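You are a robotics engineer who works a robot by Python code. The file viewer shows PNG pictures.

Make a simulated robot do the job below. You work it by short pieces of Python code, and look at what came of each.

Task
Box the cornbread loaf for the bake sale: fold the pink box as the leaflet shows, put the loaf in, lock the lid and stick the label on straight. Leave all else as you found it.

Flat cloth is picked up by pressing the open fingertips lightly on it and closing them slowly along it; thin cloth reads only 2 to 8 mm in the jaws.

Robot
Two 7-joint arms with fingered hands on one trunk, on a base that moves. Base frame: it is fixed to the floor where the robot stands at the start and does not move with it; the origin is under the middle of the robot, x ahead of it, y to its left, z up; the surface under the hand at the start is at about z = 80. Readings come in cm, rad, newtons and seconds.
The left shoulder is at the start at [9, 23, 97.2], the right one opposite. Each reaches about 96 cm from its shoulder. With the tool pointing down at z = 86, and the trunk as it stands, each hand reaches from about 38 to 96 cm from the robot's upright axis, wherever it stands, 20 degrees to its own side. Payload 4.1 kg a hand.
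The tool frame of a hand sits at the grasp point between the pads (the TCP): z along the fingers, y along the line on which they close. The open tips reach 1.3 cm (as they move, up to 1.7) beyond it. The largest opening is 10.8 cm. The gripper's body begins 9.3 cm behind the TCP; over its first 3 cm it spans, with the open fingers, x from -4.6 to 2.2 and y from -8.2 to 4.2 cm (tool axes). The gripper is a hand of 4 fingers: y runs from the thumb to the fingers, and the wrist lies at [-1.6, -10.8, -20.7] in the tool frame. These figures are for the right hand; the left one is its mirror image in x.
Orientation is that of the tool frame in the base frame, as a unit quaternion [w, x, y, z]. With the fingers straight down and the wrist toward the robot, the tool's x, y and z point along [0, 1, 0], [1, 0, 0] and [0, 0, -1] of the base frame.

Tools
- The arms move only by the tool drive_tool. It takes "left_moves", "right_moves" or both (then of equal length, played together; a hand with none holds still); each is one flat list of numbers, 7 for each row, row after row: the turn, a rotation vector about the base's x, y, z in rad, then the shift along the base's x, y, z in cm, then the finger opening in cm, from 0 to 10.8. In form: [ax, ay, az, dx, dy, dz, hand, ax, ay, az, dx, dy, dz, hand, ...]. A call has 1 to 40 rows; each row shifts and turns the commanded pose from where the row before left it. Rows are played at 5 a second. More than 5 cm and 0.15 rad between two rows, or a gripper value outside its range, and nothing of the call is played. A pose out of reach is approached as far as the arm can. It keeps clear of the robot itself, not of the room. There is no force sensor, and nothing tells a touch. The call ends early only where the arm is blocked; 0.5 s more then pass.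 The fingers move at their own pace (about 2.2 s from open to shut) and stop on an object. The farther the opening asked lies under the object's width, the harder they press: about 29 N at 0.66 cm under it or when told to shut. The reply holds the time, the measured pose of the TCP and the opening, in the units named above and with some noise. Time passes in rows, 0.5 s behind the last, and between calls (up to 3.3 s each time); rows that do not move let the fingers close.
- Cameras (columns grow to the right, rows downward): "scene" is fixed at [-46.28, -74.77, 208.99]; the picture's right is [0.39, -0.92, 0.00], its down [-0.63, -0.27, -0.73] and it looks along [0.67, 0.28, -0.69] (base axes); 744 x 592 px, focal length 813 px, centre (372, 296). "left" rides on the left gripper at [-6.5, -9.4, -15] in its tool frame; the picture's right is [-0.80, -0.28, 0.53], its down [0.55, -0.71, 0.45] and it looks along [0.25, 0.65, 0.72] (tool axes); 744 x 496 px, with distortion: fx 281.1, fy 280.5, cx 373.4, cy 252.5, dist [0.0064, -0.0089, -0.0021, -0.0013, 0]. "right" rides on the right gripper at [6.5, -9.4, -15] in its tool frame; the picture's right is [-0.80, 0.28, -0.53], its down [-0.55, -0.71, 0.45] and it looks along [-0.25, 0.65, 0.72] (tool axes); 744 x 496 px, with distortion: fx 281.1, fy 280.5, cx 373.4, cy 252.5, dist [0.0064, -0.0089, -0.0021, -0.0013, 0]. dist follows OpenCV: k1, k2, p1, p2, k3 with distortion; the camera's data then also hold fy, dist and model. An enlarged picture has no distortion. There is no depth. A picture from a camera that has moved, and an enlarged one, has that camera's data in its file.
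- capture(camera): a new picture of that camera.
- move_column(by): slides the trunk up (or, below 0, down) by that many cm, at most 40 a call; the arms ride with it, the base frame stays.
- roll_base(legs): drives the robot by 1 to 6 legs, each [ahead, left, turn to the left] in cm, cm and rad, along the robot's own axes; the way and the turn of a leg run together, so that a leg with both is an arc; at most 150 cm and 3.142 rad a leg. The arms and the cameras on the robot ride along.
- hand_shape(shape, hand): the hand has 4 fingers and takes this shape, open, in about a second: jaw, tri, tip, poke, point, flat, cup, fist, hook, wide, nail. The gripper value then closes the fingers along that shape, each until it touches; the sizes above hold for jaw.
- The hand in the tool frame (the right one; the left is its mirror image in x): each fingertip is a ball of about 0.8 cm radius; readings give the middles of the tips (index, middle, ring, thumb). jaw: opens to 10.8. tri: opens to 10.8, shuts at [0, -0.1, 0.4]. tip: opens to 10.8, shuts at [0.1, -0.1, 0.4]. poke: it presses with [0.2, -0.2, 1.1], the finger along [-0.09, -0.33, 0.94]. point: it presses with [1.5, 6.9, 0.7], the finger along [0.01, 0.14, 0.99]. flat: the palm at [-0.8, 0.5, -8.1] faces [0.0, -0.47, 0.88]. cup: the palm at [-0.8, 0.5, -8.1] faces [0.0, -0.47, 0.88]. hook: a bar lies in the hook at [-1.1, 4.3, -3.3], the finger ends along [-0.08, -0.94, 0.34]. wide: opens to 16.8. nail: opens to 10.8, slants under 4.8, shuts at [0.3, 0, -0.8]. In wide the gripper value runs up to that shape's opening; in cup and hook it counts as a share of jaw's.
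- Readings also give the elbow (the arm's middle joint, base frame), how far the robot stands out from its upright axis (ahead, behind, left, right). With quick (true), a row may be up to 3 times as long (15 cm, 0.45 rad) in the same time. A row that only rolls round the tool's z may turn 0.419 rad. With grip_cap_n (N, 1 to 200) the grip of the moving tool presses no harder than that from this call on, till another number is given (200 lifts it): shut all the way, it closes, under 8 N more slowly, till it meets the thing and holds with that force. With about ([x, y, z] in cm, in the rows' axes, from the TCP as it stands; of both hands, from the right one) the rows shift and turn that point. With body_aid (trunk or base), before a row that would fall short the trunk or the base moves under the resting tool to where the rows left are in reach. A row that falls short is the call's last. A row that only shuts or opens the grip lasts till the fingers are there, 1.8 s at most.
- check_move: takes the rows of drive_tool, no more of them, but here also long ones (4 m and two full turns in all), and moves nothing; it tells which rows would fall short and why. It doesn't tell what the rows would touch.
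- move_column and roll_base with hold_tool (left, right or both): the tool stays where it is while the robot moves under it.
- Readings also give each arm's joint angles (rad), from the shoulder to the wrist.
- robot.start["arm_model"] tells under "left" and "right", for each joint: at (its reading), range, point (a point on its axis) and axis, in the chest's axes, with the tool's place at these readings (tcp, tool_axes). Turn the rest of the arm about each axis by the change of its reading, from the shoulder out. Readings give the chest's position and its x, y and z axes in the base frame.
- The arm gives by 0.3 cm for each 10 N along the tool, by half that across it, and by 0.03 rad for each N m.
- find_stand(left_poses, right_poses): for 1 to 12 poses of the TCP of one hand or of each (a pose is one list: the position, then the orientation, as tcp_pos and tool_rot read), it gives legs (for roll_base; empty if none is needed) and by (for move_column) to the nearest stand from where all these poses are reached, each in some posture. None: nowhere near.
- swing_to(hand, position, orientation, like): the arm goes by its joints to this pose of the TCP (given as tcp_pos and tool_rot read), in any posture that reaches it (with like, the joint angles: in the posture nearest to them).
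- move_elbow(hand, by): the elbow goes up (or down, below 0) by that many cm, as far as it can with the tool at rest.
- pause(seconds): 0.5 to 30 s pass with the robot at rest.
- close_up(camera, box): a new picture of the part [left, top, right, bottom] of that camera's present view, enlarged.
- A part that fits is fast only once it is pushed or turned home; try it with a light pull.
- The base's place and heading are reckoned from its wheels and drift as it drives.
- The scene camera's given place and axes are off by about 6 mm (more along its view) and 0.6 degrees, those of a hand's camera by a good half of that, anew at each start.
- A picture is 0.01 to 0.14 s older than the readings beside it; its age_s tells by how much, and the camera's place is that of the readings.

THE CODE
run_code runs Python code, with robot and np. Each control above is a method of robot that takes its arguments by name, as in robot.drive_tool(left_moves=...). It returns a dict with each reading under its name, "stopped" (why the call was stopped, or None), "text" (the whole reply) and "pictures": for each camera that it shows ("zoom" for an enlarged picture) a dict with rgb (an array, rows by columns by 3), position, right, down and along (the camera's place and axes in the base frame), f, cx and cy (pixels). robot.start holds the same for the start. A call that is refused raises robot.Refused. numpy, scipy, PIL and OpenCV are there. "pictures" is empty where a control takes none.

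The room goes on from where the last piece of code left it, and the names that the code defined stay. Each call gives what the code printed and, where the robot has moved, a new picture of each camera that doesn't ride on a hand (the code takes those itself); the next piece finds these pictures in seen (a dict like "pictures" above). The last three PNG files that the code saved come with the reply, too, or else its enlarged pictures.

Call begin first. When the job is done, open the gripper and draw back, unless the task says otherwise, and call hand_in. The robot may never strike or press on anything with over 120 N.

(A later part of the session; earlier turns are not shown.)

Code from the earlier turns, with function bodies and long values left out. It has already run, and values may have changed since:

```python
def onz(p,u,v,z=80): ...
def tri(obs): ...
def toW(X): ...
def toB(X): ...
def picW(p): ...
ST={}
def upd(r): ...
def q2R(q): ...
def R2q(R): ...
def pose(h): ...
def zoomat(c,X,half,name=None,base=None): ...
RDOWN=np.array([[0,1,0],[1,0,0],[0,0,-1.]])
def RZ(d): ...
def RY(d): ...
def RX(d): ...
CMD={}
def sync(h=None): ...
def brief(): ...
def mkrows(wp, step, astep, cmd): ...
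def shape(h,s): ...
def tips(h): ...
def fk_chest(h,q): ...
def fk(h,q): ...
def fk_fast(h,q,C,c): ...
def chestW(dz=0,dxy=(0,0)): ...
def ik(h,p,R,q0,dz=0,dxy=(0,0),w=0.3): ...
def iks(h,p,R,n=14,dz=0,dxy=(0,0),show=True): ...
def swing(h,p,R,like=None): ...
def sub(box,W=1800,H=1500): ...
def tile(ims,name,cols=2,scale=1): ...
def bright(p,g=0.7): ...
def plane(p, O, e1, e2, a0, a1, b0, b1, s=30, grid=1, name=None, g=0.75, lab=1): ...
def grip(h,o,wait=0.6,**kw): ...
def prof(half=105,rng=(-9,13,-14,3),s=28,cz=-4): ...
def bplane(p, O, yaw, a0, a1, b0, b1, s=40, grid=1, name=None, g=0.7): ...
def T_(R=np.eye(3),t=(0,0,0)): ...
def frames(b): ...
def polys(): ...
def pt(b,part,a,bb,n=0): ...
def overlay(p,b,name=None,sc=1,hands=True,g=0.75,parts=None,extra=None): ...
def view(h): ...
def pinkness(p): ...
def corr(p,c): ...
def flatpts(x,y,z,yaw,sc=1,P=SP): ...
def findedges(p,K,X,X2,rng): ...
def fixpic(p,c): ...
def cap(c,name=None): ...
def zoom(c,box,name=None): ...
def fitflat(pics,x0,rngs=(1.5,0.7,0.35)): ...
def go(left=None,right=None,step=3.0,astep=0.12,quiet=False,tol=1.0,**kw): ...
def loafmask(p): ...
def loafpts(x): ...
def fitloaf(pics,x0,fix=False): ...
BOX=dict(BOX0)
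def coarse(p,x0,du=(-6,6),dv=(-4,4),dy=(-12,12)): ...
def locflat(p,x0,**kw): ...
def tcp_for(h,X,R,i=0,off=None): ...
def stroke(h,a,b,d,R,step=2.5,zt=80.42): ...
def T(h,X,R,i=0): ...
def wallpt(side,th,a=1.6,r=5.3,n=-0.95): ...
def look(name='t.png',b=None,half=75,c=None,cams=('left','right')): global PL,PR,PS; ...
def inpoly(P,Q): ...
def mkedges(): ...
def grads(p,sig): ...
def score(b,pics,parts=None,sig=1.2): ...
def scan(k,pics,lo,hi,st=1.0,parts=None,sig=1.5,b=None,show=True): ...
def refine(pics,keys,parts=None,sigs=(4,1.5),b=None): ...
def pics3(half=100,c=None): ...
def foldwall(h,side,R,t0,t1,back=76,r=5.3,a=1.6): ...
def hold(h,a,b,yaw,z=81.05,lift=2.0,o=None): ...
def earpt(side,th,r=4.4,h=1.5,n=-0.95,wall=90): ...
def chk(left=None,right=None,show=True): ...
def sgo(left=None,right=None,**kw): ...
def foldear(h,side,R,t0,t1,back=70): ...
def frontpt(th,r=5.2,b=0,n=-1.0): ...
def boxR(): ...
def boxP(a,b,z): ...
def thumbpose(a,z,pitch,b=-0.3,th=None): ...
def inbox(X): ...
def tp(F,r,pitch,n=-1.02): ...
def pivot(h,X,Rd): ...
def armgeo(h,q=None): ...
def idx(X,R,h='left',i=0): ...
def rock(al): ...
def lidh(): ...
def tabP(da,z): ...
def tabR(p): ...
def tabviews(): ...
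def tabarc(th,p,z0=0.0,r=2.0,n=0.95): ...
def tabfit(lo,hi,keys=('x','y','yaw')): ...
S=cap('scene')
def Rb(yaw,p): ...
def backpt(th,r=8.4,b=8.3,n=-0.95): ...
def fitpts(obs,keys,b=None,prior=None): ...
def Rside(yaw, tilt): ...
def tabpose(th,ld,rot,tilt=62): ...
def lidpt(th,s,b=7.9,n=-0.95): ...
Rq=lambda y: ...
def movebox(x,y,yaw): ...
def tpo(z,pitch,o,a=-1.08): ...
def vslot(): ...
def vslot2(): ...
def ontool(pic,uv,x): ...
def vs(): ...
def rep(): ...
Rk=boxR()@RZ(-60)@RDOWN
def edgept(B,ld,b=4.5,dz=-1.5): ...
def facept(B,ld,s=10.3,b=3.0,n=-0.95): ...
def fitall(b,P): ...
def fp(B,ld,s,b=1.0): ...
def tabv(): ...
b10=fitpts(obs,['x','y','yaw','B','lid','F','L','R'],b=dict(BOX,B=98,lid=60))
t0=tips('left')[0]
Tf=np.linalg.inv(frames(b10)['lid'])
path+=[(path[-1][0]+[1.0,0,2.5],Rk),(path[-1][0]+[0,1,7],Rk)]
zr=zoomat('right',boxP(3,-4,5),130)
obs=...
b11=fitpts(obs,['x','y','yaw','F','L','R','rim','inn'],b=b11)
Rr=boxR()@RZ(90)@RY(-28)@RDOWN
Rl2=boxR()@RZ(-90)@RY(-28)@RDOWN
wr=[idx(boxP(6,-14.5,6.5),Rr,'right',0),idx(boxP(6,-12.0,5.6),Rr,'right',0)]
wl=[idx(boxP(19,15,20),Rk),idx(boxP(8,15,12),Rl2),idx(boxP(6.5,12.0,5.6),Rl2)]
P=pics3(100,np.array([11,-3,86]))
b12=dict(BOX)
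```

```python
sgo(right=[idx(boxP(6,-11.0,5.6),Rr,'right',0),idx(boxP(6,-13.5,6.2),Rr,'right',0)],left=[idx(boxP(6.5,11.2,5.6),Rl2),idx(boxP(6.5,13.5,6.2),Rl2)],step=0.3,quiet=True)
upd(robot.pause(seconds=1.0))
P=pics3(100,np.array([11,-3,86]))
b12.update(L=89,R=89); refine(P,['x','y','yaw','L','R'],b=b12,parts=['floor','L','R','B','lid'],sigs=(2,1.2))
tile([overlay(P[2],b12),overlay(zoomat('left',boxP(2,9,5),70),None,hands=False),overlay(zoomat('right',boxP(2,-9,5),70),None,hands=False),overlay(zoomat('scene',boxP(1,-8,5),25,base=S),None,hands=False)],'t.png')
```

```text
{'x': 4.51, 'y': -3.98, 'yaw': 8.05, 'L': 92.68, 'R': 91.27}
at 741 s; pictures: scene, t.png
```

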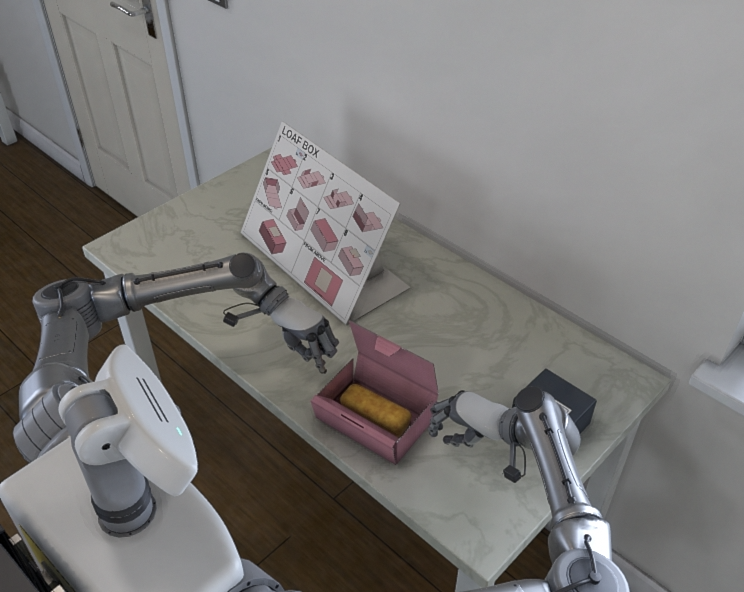

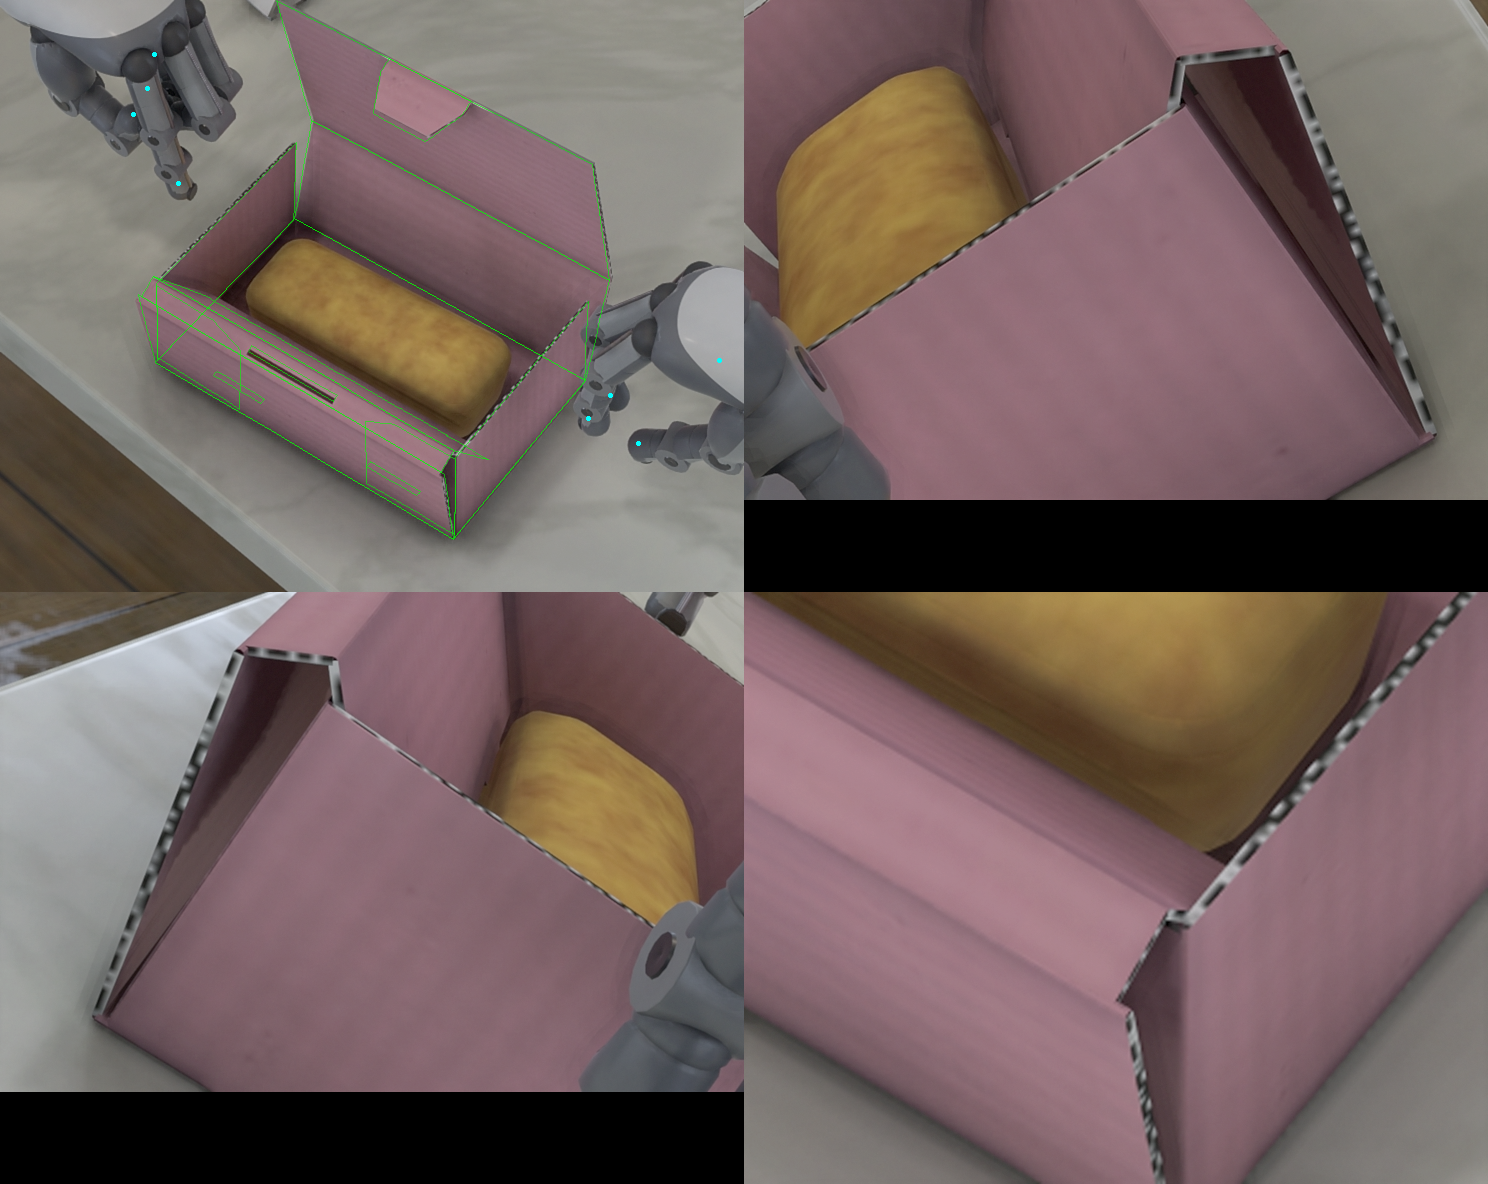

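```python
BOX.update(x=4.56,y=-3.96,yaw=8.2,L=91,R=91,F=80)
Rc=boxR()@RZ(-90)@RY(15)@RDOWN
sgo(left=[(boxP(8,17,12),boxR()@RZ(-90)@RY(-5)@RDOWN),(boxP(10.5,17.0,11),Rc)],step=2,quiet=True)
def tpo(z,pitch,o,a=-1.08):
    P,R=thumbpose(a,z,pitch,th=[-0.3,-(o/2+0.78),0.27]); return (P,R,o)
w=tpo(9.5,15,3.4,a=-2.6)
wr=[(boxP(5,-18,13),boxR()@RZ(75)@RY(-10)@RDOWN,3.4),(boxP(1,-12,14),boxR()@RZ(35)@RY(-10)@RDOWN),w]
sgo(right=wr,step=2.5)
print({k:v.round(0).tolist() for k,v in armgeo('right').items()})
P=pics3(100,np.array([9,-3,86]))
tile([overlay(p,BOX) for p in P]+[overlay(zoomat('left',boxP(1.5,3,3),70),None,hands=False)],'t.png')
```

```text
left tcp [12.41 14.25 91.19] err [-0.12 -0.11  0.04] rot err [-0.1  0.1  0.1] open 0.0 poke q [ 1.11  1.15 -0.95  1.83  1.73 -1.33 -0.55] elb [-16.  39. 113.]
right tcp [ 4.45 -4.13 90.77] err [ 0.16 -0.13  0.22] rot err [ 0.1 -0.2 -0.4] open 3.33 tri q [ 1.39  0.43 -1.54  2.19  0.43 -1.74  1.92] elb [ -2. -41. 109.]
{'wrist': [-11.0, -8.0, 108.0], 'fore': [-15.0, -10.0, 103.0], 'cap': [-17.0, -12.0, 100.0], 'top': [-9.0, -6.0, 111.0], 'j5': [-4.0, -30.0, 107.0], 'elbow': [-2.0, -41.0, 109.0]}
at 747 s; pictures: scene, t.png
```

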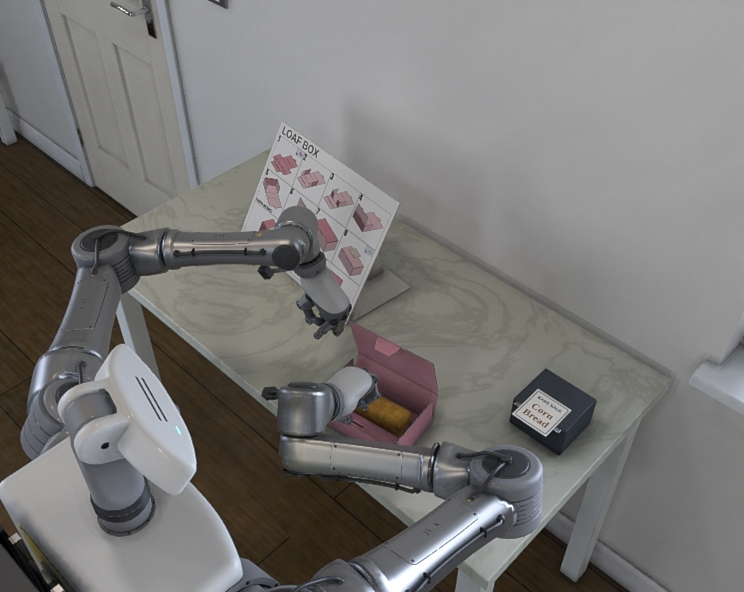

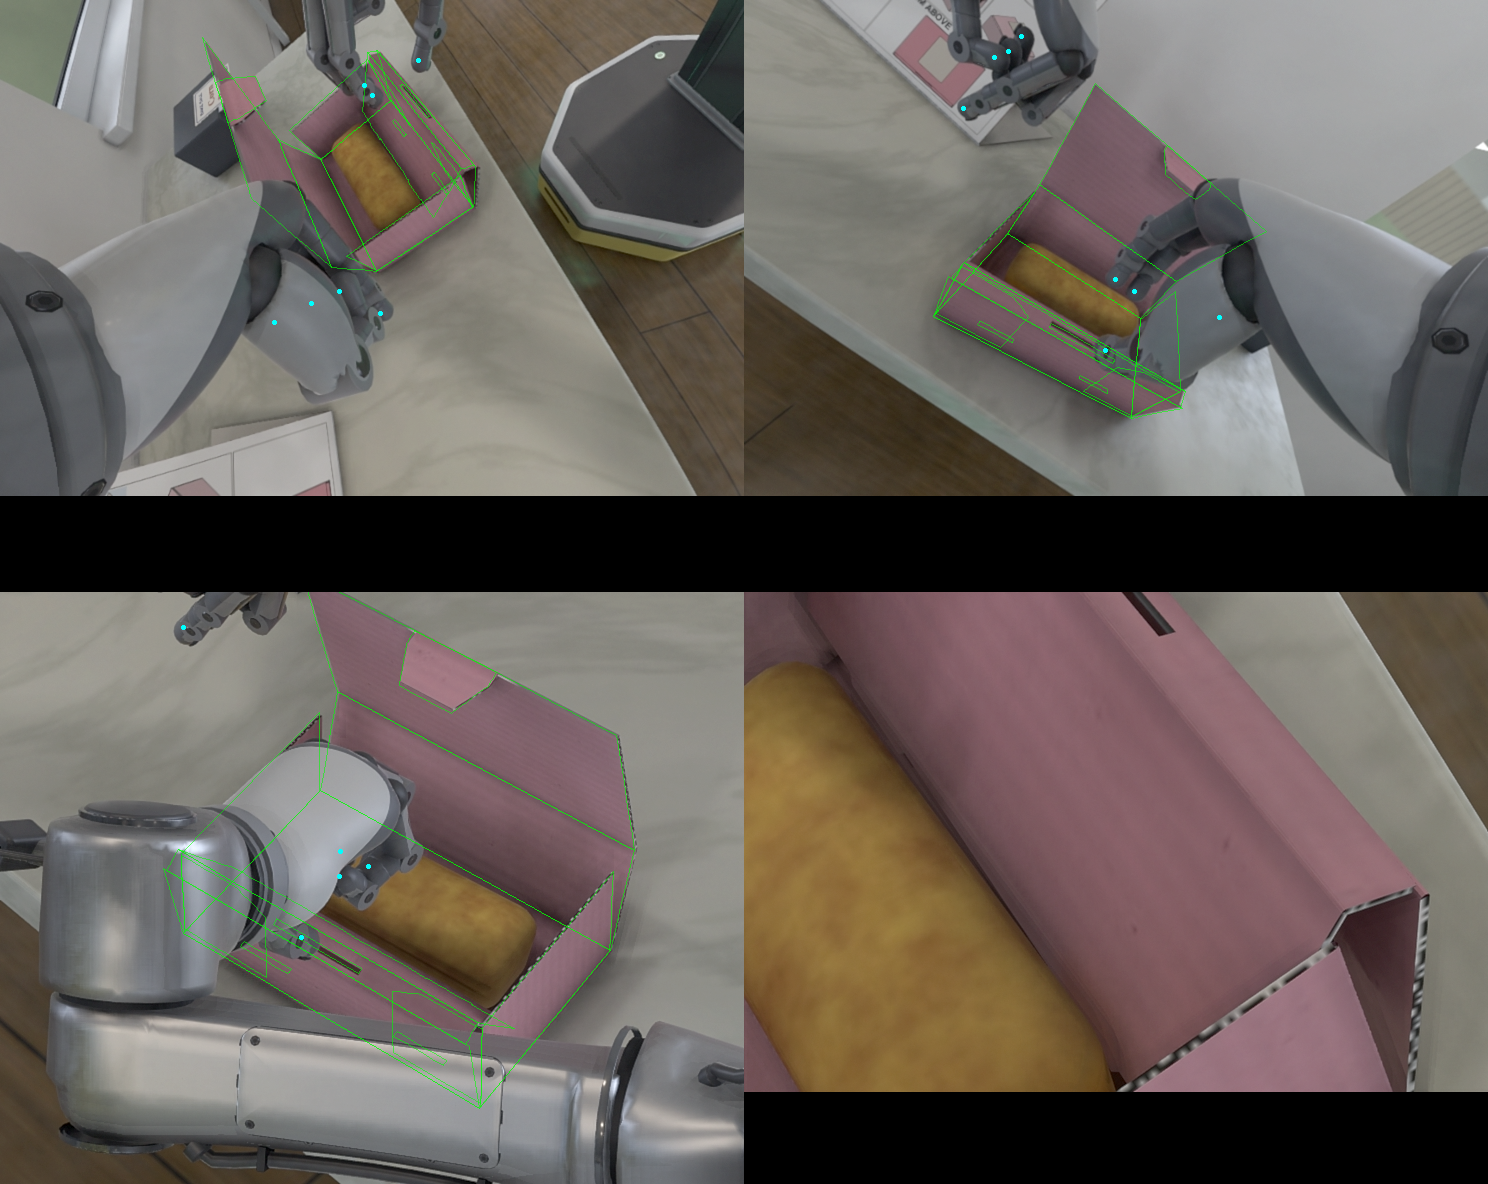

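```python
def vw(): return overlay(zoomat('left',boxP(1.3,2,3),75),None,hands=False)
def vs(): return overlay(zoomat('left',boxP(1.3,5,1.5),36),None,hands=False,g=0.55)
ims=[]
sgo(right=[tpo(6.2,10,3.4,a=-2.35),tpo(4.9,5,3.4,a=-2.0)],step=0.7,astep=0.05,quiet=True); rep()
for z,pi,o,a_ in((4.1,2,2.9,-1.8),(3.8,0,2.3,-1.7)):
    sgo(right=[tpo(z,pi,o,a=a_)],step=2,astep=0.12,quiet=True); upd(robot.pause(seconds=0.5)); rep()
ims+=[vw()]
for z,pi,o,a_ in((3.6,0,1.8,-1.6),):
    sgo(right=[tpo(z,pi,o,a=a_)],step=2,astep=0.12,quiet=True); upd(robot.pause(seconds=0.5)); rep()
ims+=[vw(),vs()]
P=pics3(100,np.array([9,-3,86])); b12=dict(BOX); refine(P,['x','y','yaw'],b=b12,parts=['floor','L','R','B','lid'],sigs=(2,1.2))
tile(ims+[overlay(P[2],b12)],'t.png')
```

```text
3.33 err [-0.05 -0.15  0.05] [[2.77, 0.73, 5.3], [2.83, -1.0, 5.24], [-0.98, -2.8, 11.31], [-2.11, -0.35, 4.93]]
2.75 err [ 0.01 -0.23  0.16] [[2.55, 0.83, 4.19], [2.6, -1.15, 4.18], [-0.67, -2.98, 10.43], [-1.71, -0.33, 4.21]]
1.93 err [-0.11 -0.17  0.15] [[1.66, 0.72, 3.89], [1.72, -1.12, 3.86], [-0.45, -2.87, 11.31], [-1.32, -0.21, 4.07]]
1.77 err [ 0.03 -0.27  0.22] [[1.79, 0.65, 3.61], [1.74, -1.22, 3.7], [-0.76, -3.01, 10.06], [-1.63, -0.33, 3.85]]
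{'x': 4.6, 'y': -3.94, 'yaw': 7.91}
at 753 s; pictures: scene, t.png
```

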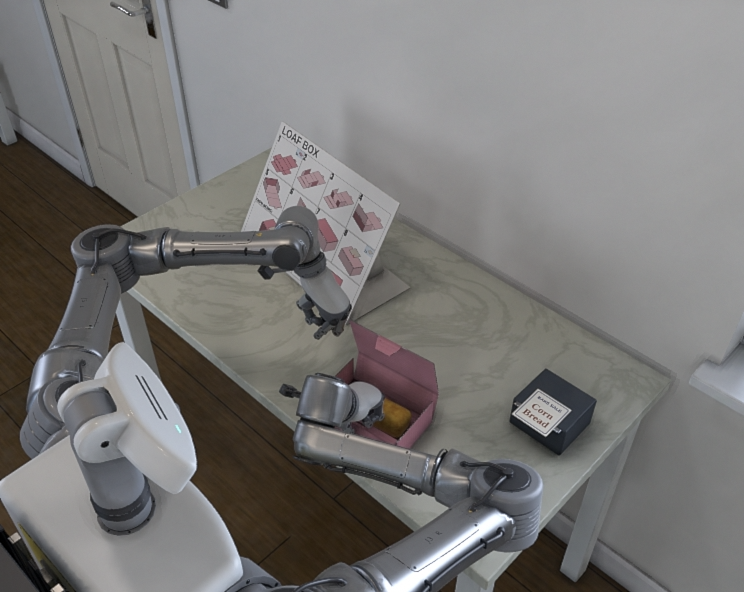

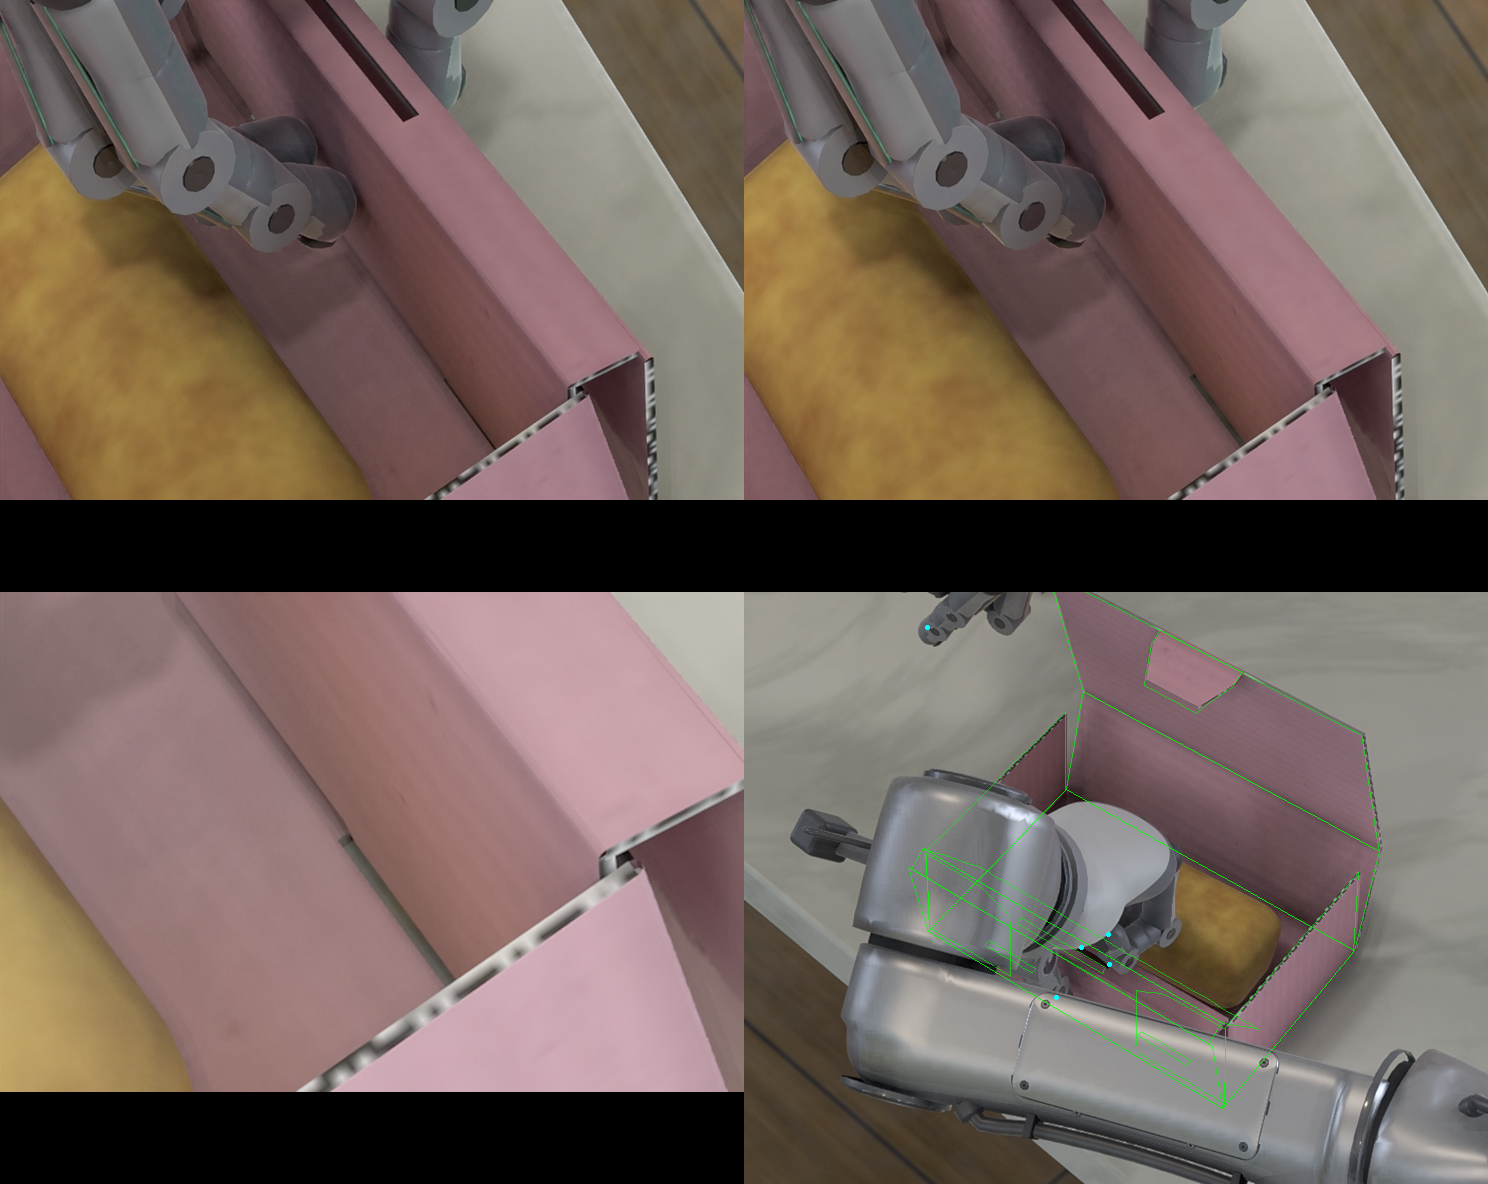

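```python
ims=[]
sgo(right=[tpo(2.7,0,1.8,a=-1.47)],step=0.2,quiet=True); rep()
ims+=[vw(),vs()]
sgo(right=[tpo(2.65,0,1.8,a=-1.1)],step=0.1,quiet=True); upd(robot.pause(seconds=0.5)); rep()
ims+=[vw(),vs()]
tile(ims,'t.png')
```

```text
1.7 err [ 0.12 -0.04  0.31] [[2.04, 0.85, 2.8], [1.9, -0.93, 2.89], [-0.51, -2.78, 9.44], [-1.38, -0.13, 3.04]]
1.7 err [-0.04 -0.02  0.38] [[2.25, 0.9, 2.82], [2.12, -0.89, 2.92], [-0.25, -2.67, 9.24], [-1.16, -0.08, 3.05]]
at 756 s; pictures: scene, t.png
```

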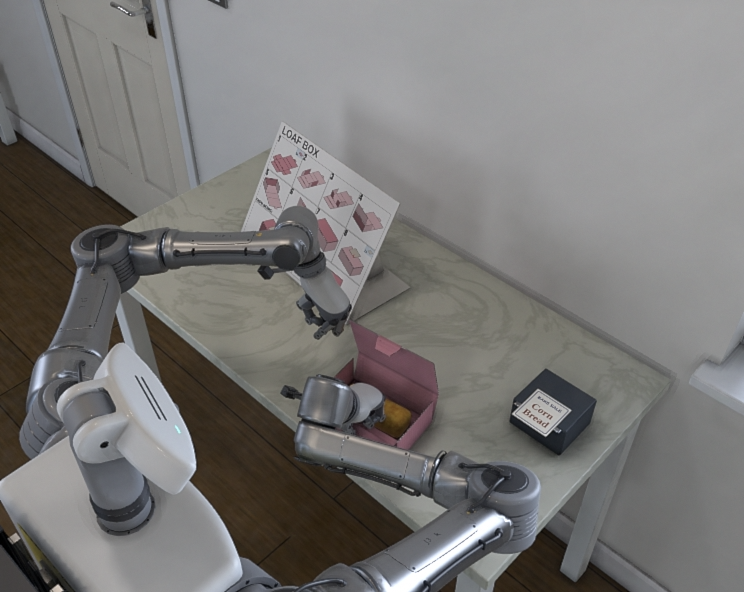

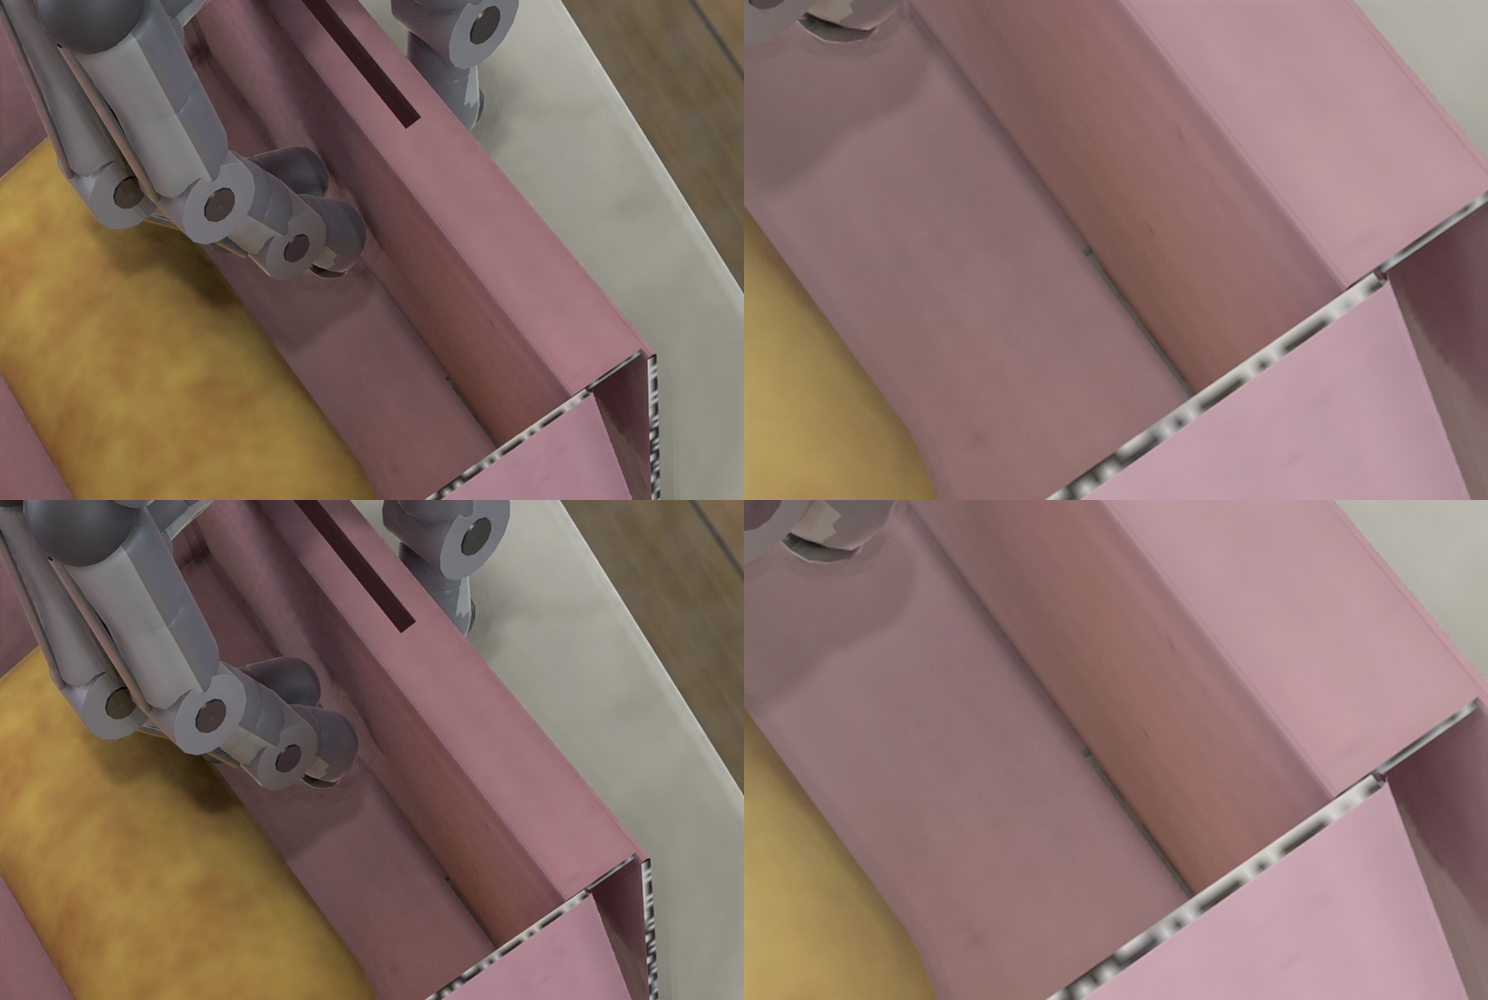

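```python
ims=[]
sgo(right=[tpo(2.7,0,1.8,a=-0.8)],step=0.1,quiet=True); upd(robot.pause(seconds=0.5)); rep()
ims+=[vw()]
p,R,o=CMD['right']
sgo(right=[(p,R,1.45)],quiet=True); upd(robot.pause(seconds=0.8)); rep()
ims+=[vw(),vs()]
P=pics3(100,np.array([9,-3,86])); b12=dict(BOX); refine(P,['x','y','yaw'],b=b12,parts=['floor','L','R','B','lid'],sigs=(2,1.2))
tile(ims+[overlay(P[2],b12)],'t.png')
```

```text
1.63 err [-0.02 -0.08  0.35] [[2.56, 0.84, 2.84], [2.43, -1.07, 2.9], [0.18, -2.74, 9.2], [-0.96, -0.13, 2.9]]
1.44 err [0.01 0.05 0.21] [[2.39, 1.01, 2.8], [2.4, -0.8, 2.8], [0.12, -2.59, 9.31], [-0.61, 0.04, 2.86]]
{'x': 5.05, 'y': -3.83, 'yaw': 5.98}
at 759 s; pictures: scene, t.png
```

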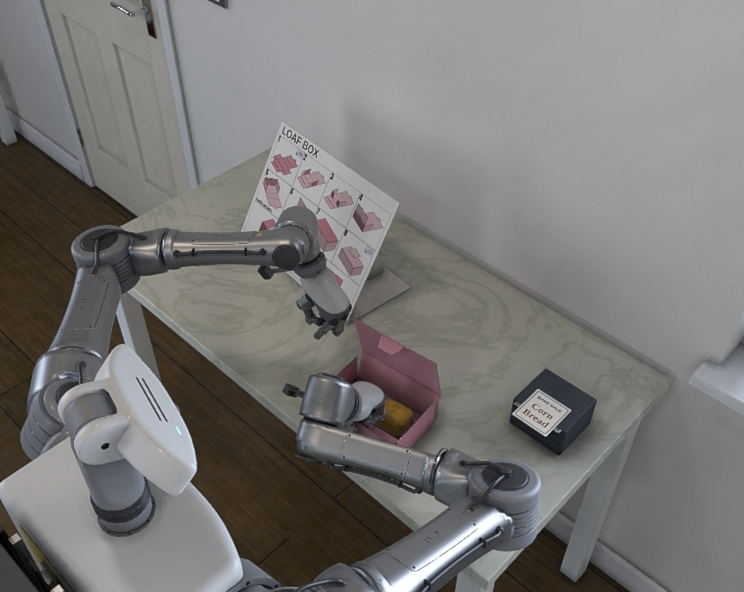

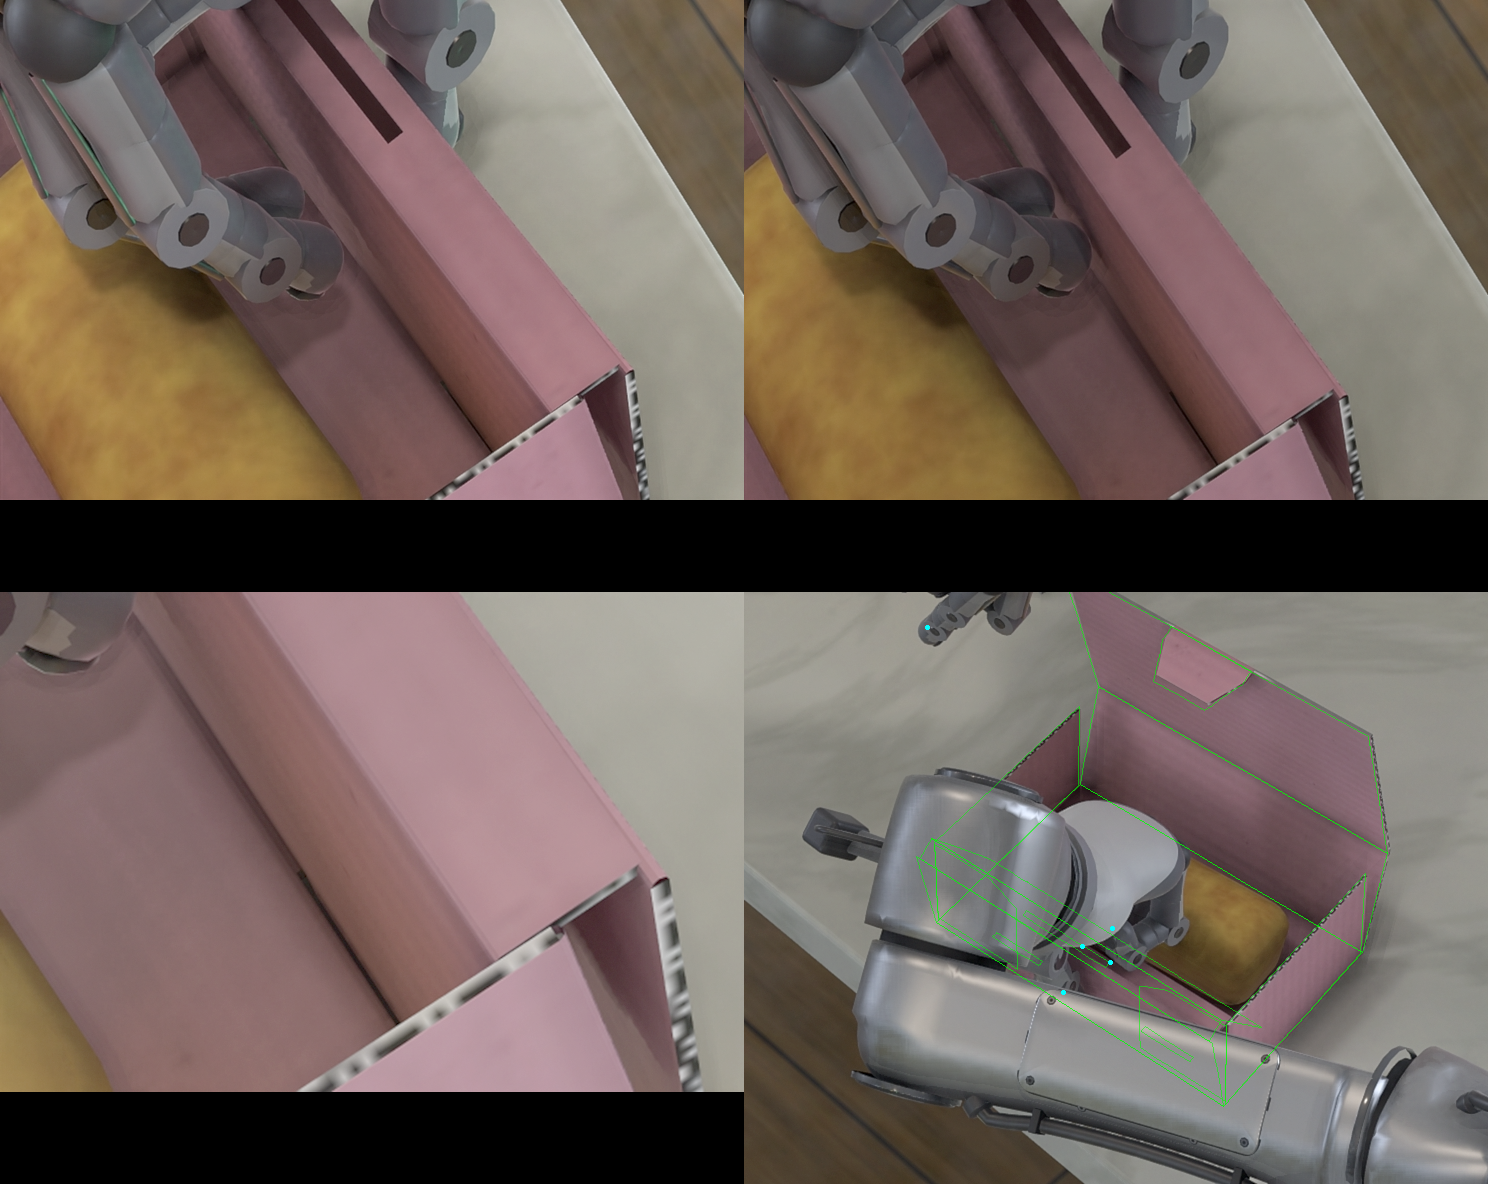

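```python
BOX.update(x=b12['x'],y=b12['y'],yaw=b12['yaw'])
ims=[]
for d in(4,4):
    Xp=tips('right')[3]; p,R=pivot('right',Xp,boxR()@RY(d)@boxR().T)
    sgo(right=[(p+boxR()@[0.05,0,0.08],R)],step=0.1,astep=0.025,quiet=True); upd(robot.pause(seconds=0.5)); rep()
    ims+=[vw(),vs()]
tile(ims,'t.png')
```

```text
1.51 err [0.   0.02 0.26] [[1.91, 0.93, 2.61], [1.95, -0.82, 2.73], [0.12, -2.79, 9.14], [-1.21, -0.06, 3.0]]
1.52 err [ 0.02 -0.05  0.21] [[1.85, 1.02, 2.54], [1.92, -0.99, 2.56], [0.8, -2.84, 9.17], [-1.17, -0.14, 3.03]]
at 762 s; pictures: scene, t.png
```

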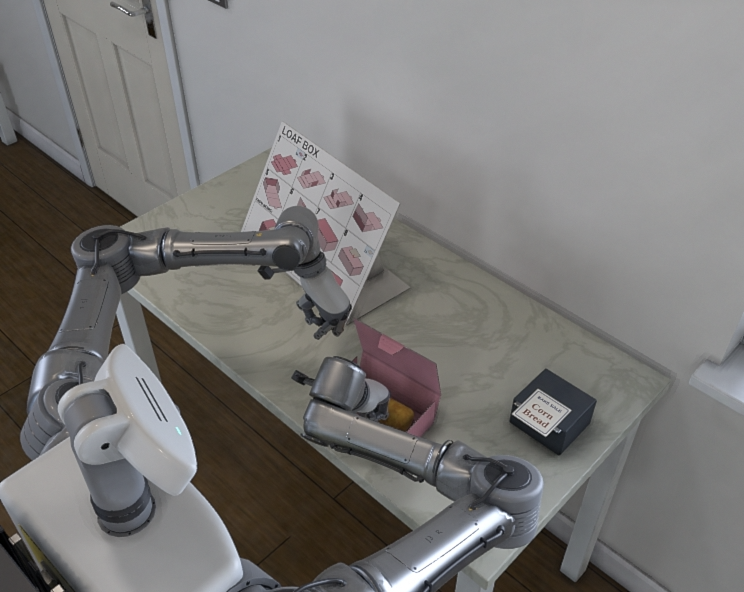

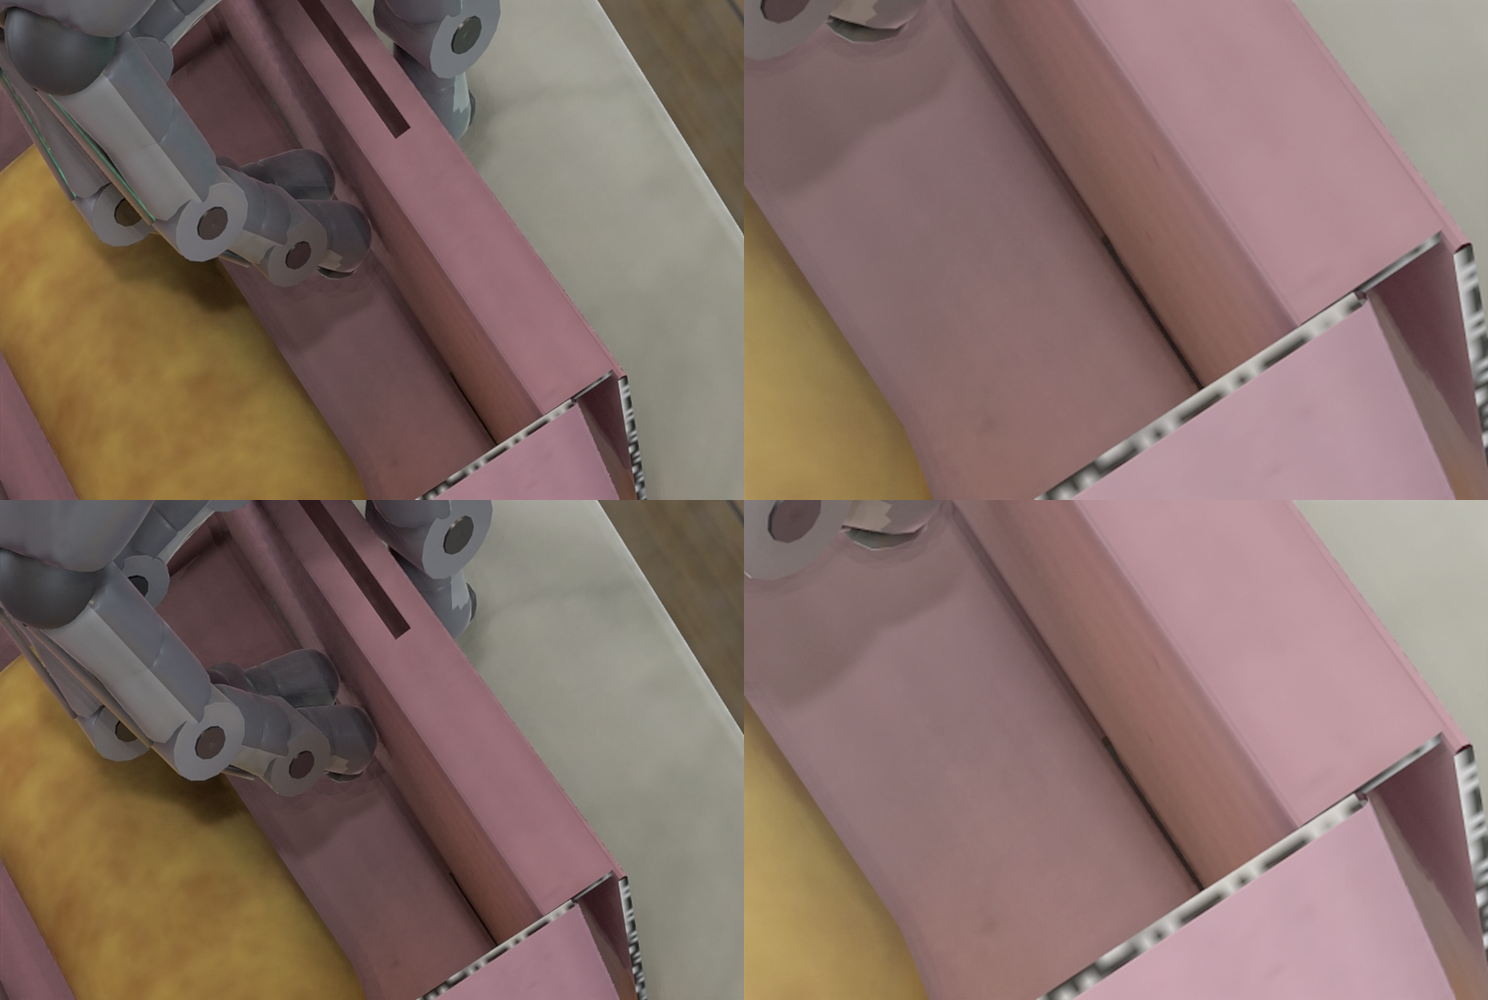

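```python
ims=[]
p,R,o=CMD['right']
sgo(right=[(None,None,2.2),(None,None,3.0),(None,None,3.0)],quiet=True); upd(robot.pause(seconds=0.7)); rep()
ims+=[vw()]
sgo(right=[(p+[0,0,0.9],R)],step=0.15,quiet=True); upd(robot.pause(seconds=1.0)); rep()
ims+=[vw(),vs(),overlay(zoomat('left',boxP(0,9.5,5),30),None,hands=False)]
tile(ims,'t.png')
```

```text
2.95 err [ 0.01 -0.05  0.19] [[2.62, 0.98, 2.38], [2.78, -0.89, 2.31], [0.64, -2.81, 9.15], [-1.89, -0.32, 3.12]]
2.95 err [ 0.03 -0.06  0.08] [[2.64, 0.98, 3.18], [2.81, -0.9, 3.1], [0.7, -2.9, 9.97], [-1.86, -0.32, 3.91]]
at 767 s; pictures: scene, t.png
```

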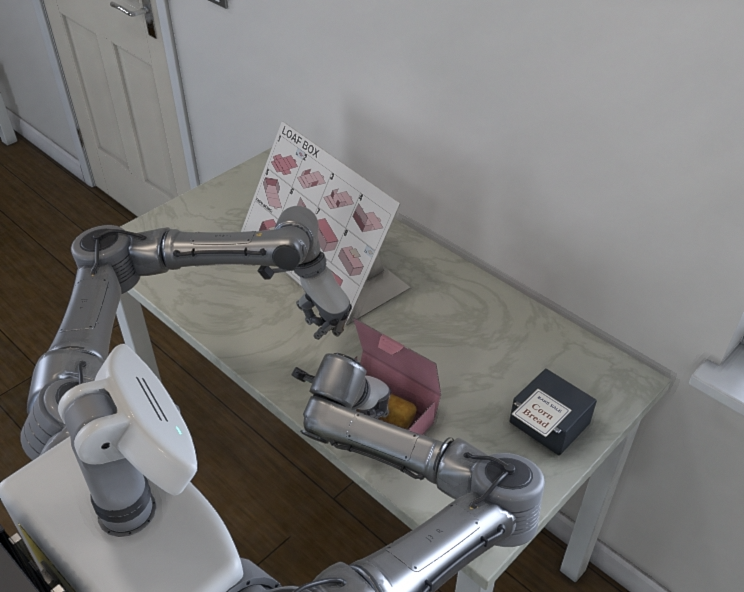

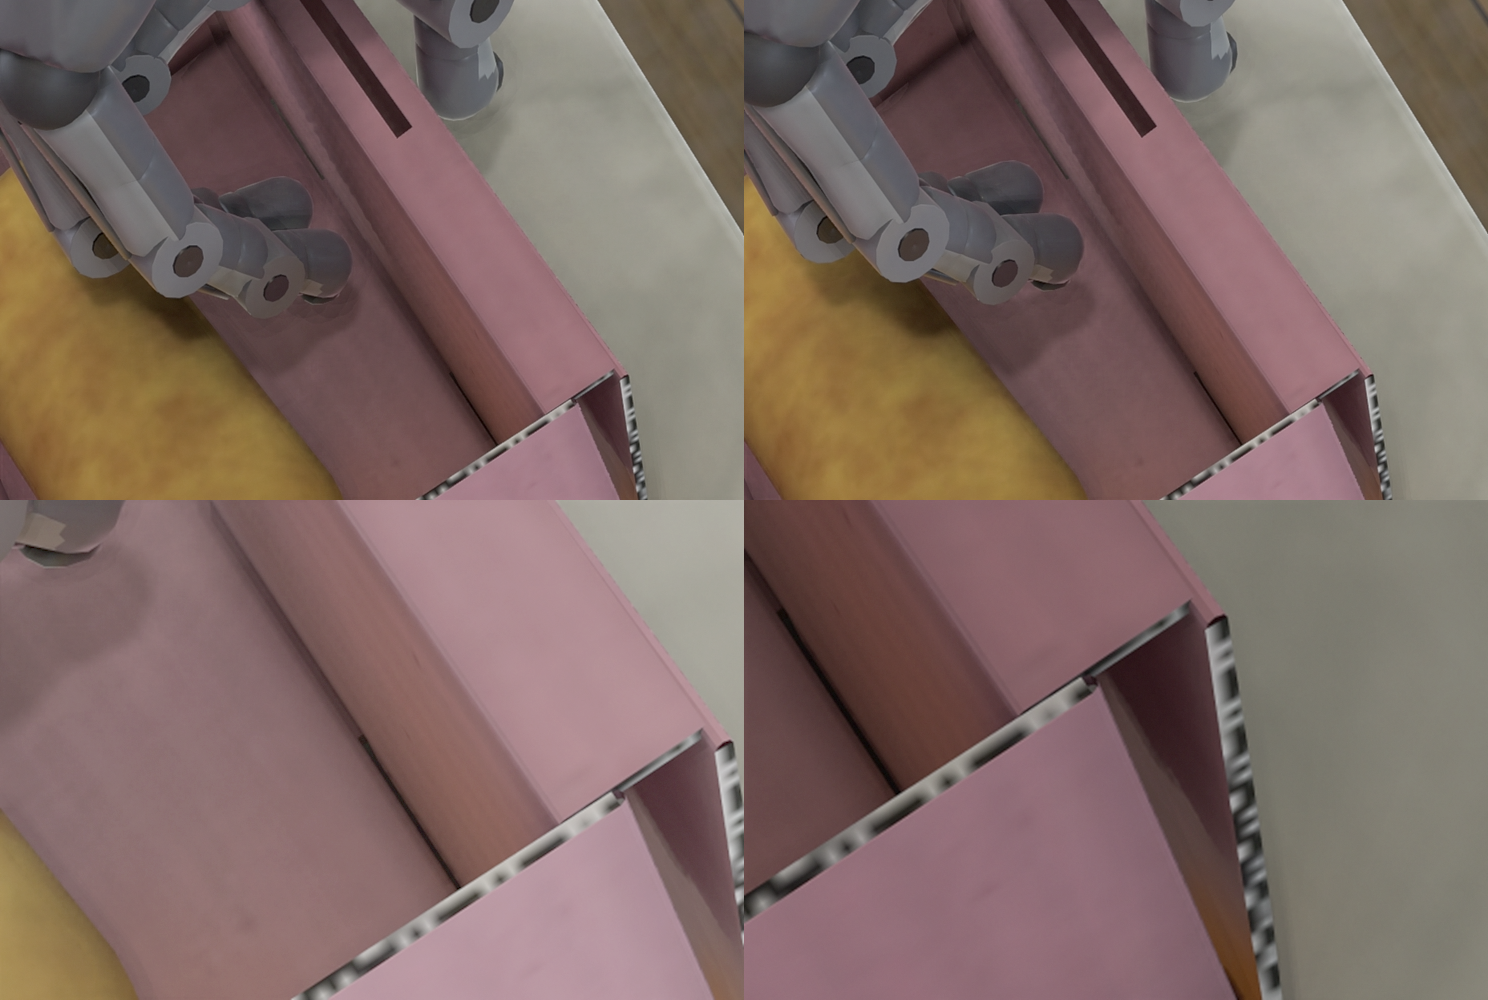

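```python
p,R,o=CMD['right']
sgo(right=[(p+[0,0,5.5],boxR()@RDOWN),(boxP(-4.5,1,11),boxR()@RY(-25)@RDOWN,1.0)],step=1.5,quiet=True)
P=pics3(100,np.array([9,-3,86])); BOX.update(F=85,rim=95,inn=86)
refine(P,['x','y','yaw'],parts=['floor','L','R','B','lid'],sigs=(2,1.2)); refine(P,['F','L','R'],parts=['F','rim','L','R'],sigs=(2,1.2))
shape('left','tri'); grip('left',3.2,wait=1.0,grip_cap_n=15)
Rl=boxR()@RZ(-90)@RDOWN
sgo(left=[(boxP(5.5,14,13),Rl),(boxP(5.5,9.5,9),Rl),(boxP(5.5,9.5,5.2),Rl)],step=1.5,quiet=True)
sgo(left=[(None,None,2.0),(None,None,1.0),(None,None,0.0)],quiet=True,grip_cap_n=15); upd(robot.pause(seconds=1.0))
Rp=boxR()@RY(-42)@RDOWN
sgo(right=[idx(boxP(-3.5,8,7),Rp,'right',0),idx(boxP(-1.9,8.0,5.6),Rp,'right',0)],step=1.5)
print(inbox(tips('right')).round(2).tolist(),inbox(tips('left')).round(2).tolist())
def vg(): return overlay(zoomat('left',boxP(0,9.0,5.5),65),None,hands=False)
P=pics3(100,np.array([9,-3,86]))
tile([overlay(p,BOX) for p in P]+[vg()],'t.png')
```

```text
{'x': 5.09, 'y': -3.81, 'yaw': 5.93}
{'F': 83.74, 'L': 91.17, 'R': 92.19}
left tri 10.37 [[-0.83, 5.87, 0.51], [0.87, 5.86, 0.5], [2.73, -0.86, -5.92], [0.72, -5.94, 0.16]]
left open 3.34 [[-0.85, 2.38, 0.35], [0.82, 2.38, 0.39], [2.68, -0.75, -5.96], [0.21, -2.55, 0.32]]
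left tcp [ 9.66  5.93 85.4 ] err [ 0.08 -0.28  0.05] rot err [0.1 0.  0.2] open 0.83 tri q [ 0.95  1.1  -0.93  1.94  1.72 -1.05 -0.56] elb [-16.  39. 108.]
right tcp [ 1.24  2.7  85.32] err [-0.1  -0.17  0.04] rot err [-0.1 -0.2  0.4] open 0.87 tri q [ 1.67  0.01 -2.11  2.    0.3  -1.96  2.57] elb [ -4. -23. 114.]
[[-2.02, 7.85, 5.64], [-2.0, 5.84, 5.66], [-7.72, 4.16, 9.07], [-3.9, 6.86, 3.97]] [[4.75, 8.45, 4.9], [6.59, 8.45, 5.1], [8.28, 9.54, 12.4], [5.33, 9.74, 5.19]]
at 781 s; pictures: scene, t.png
```

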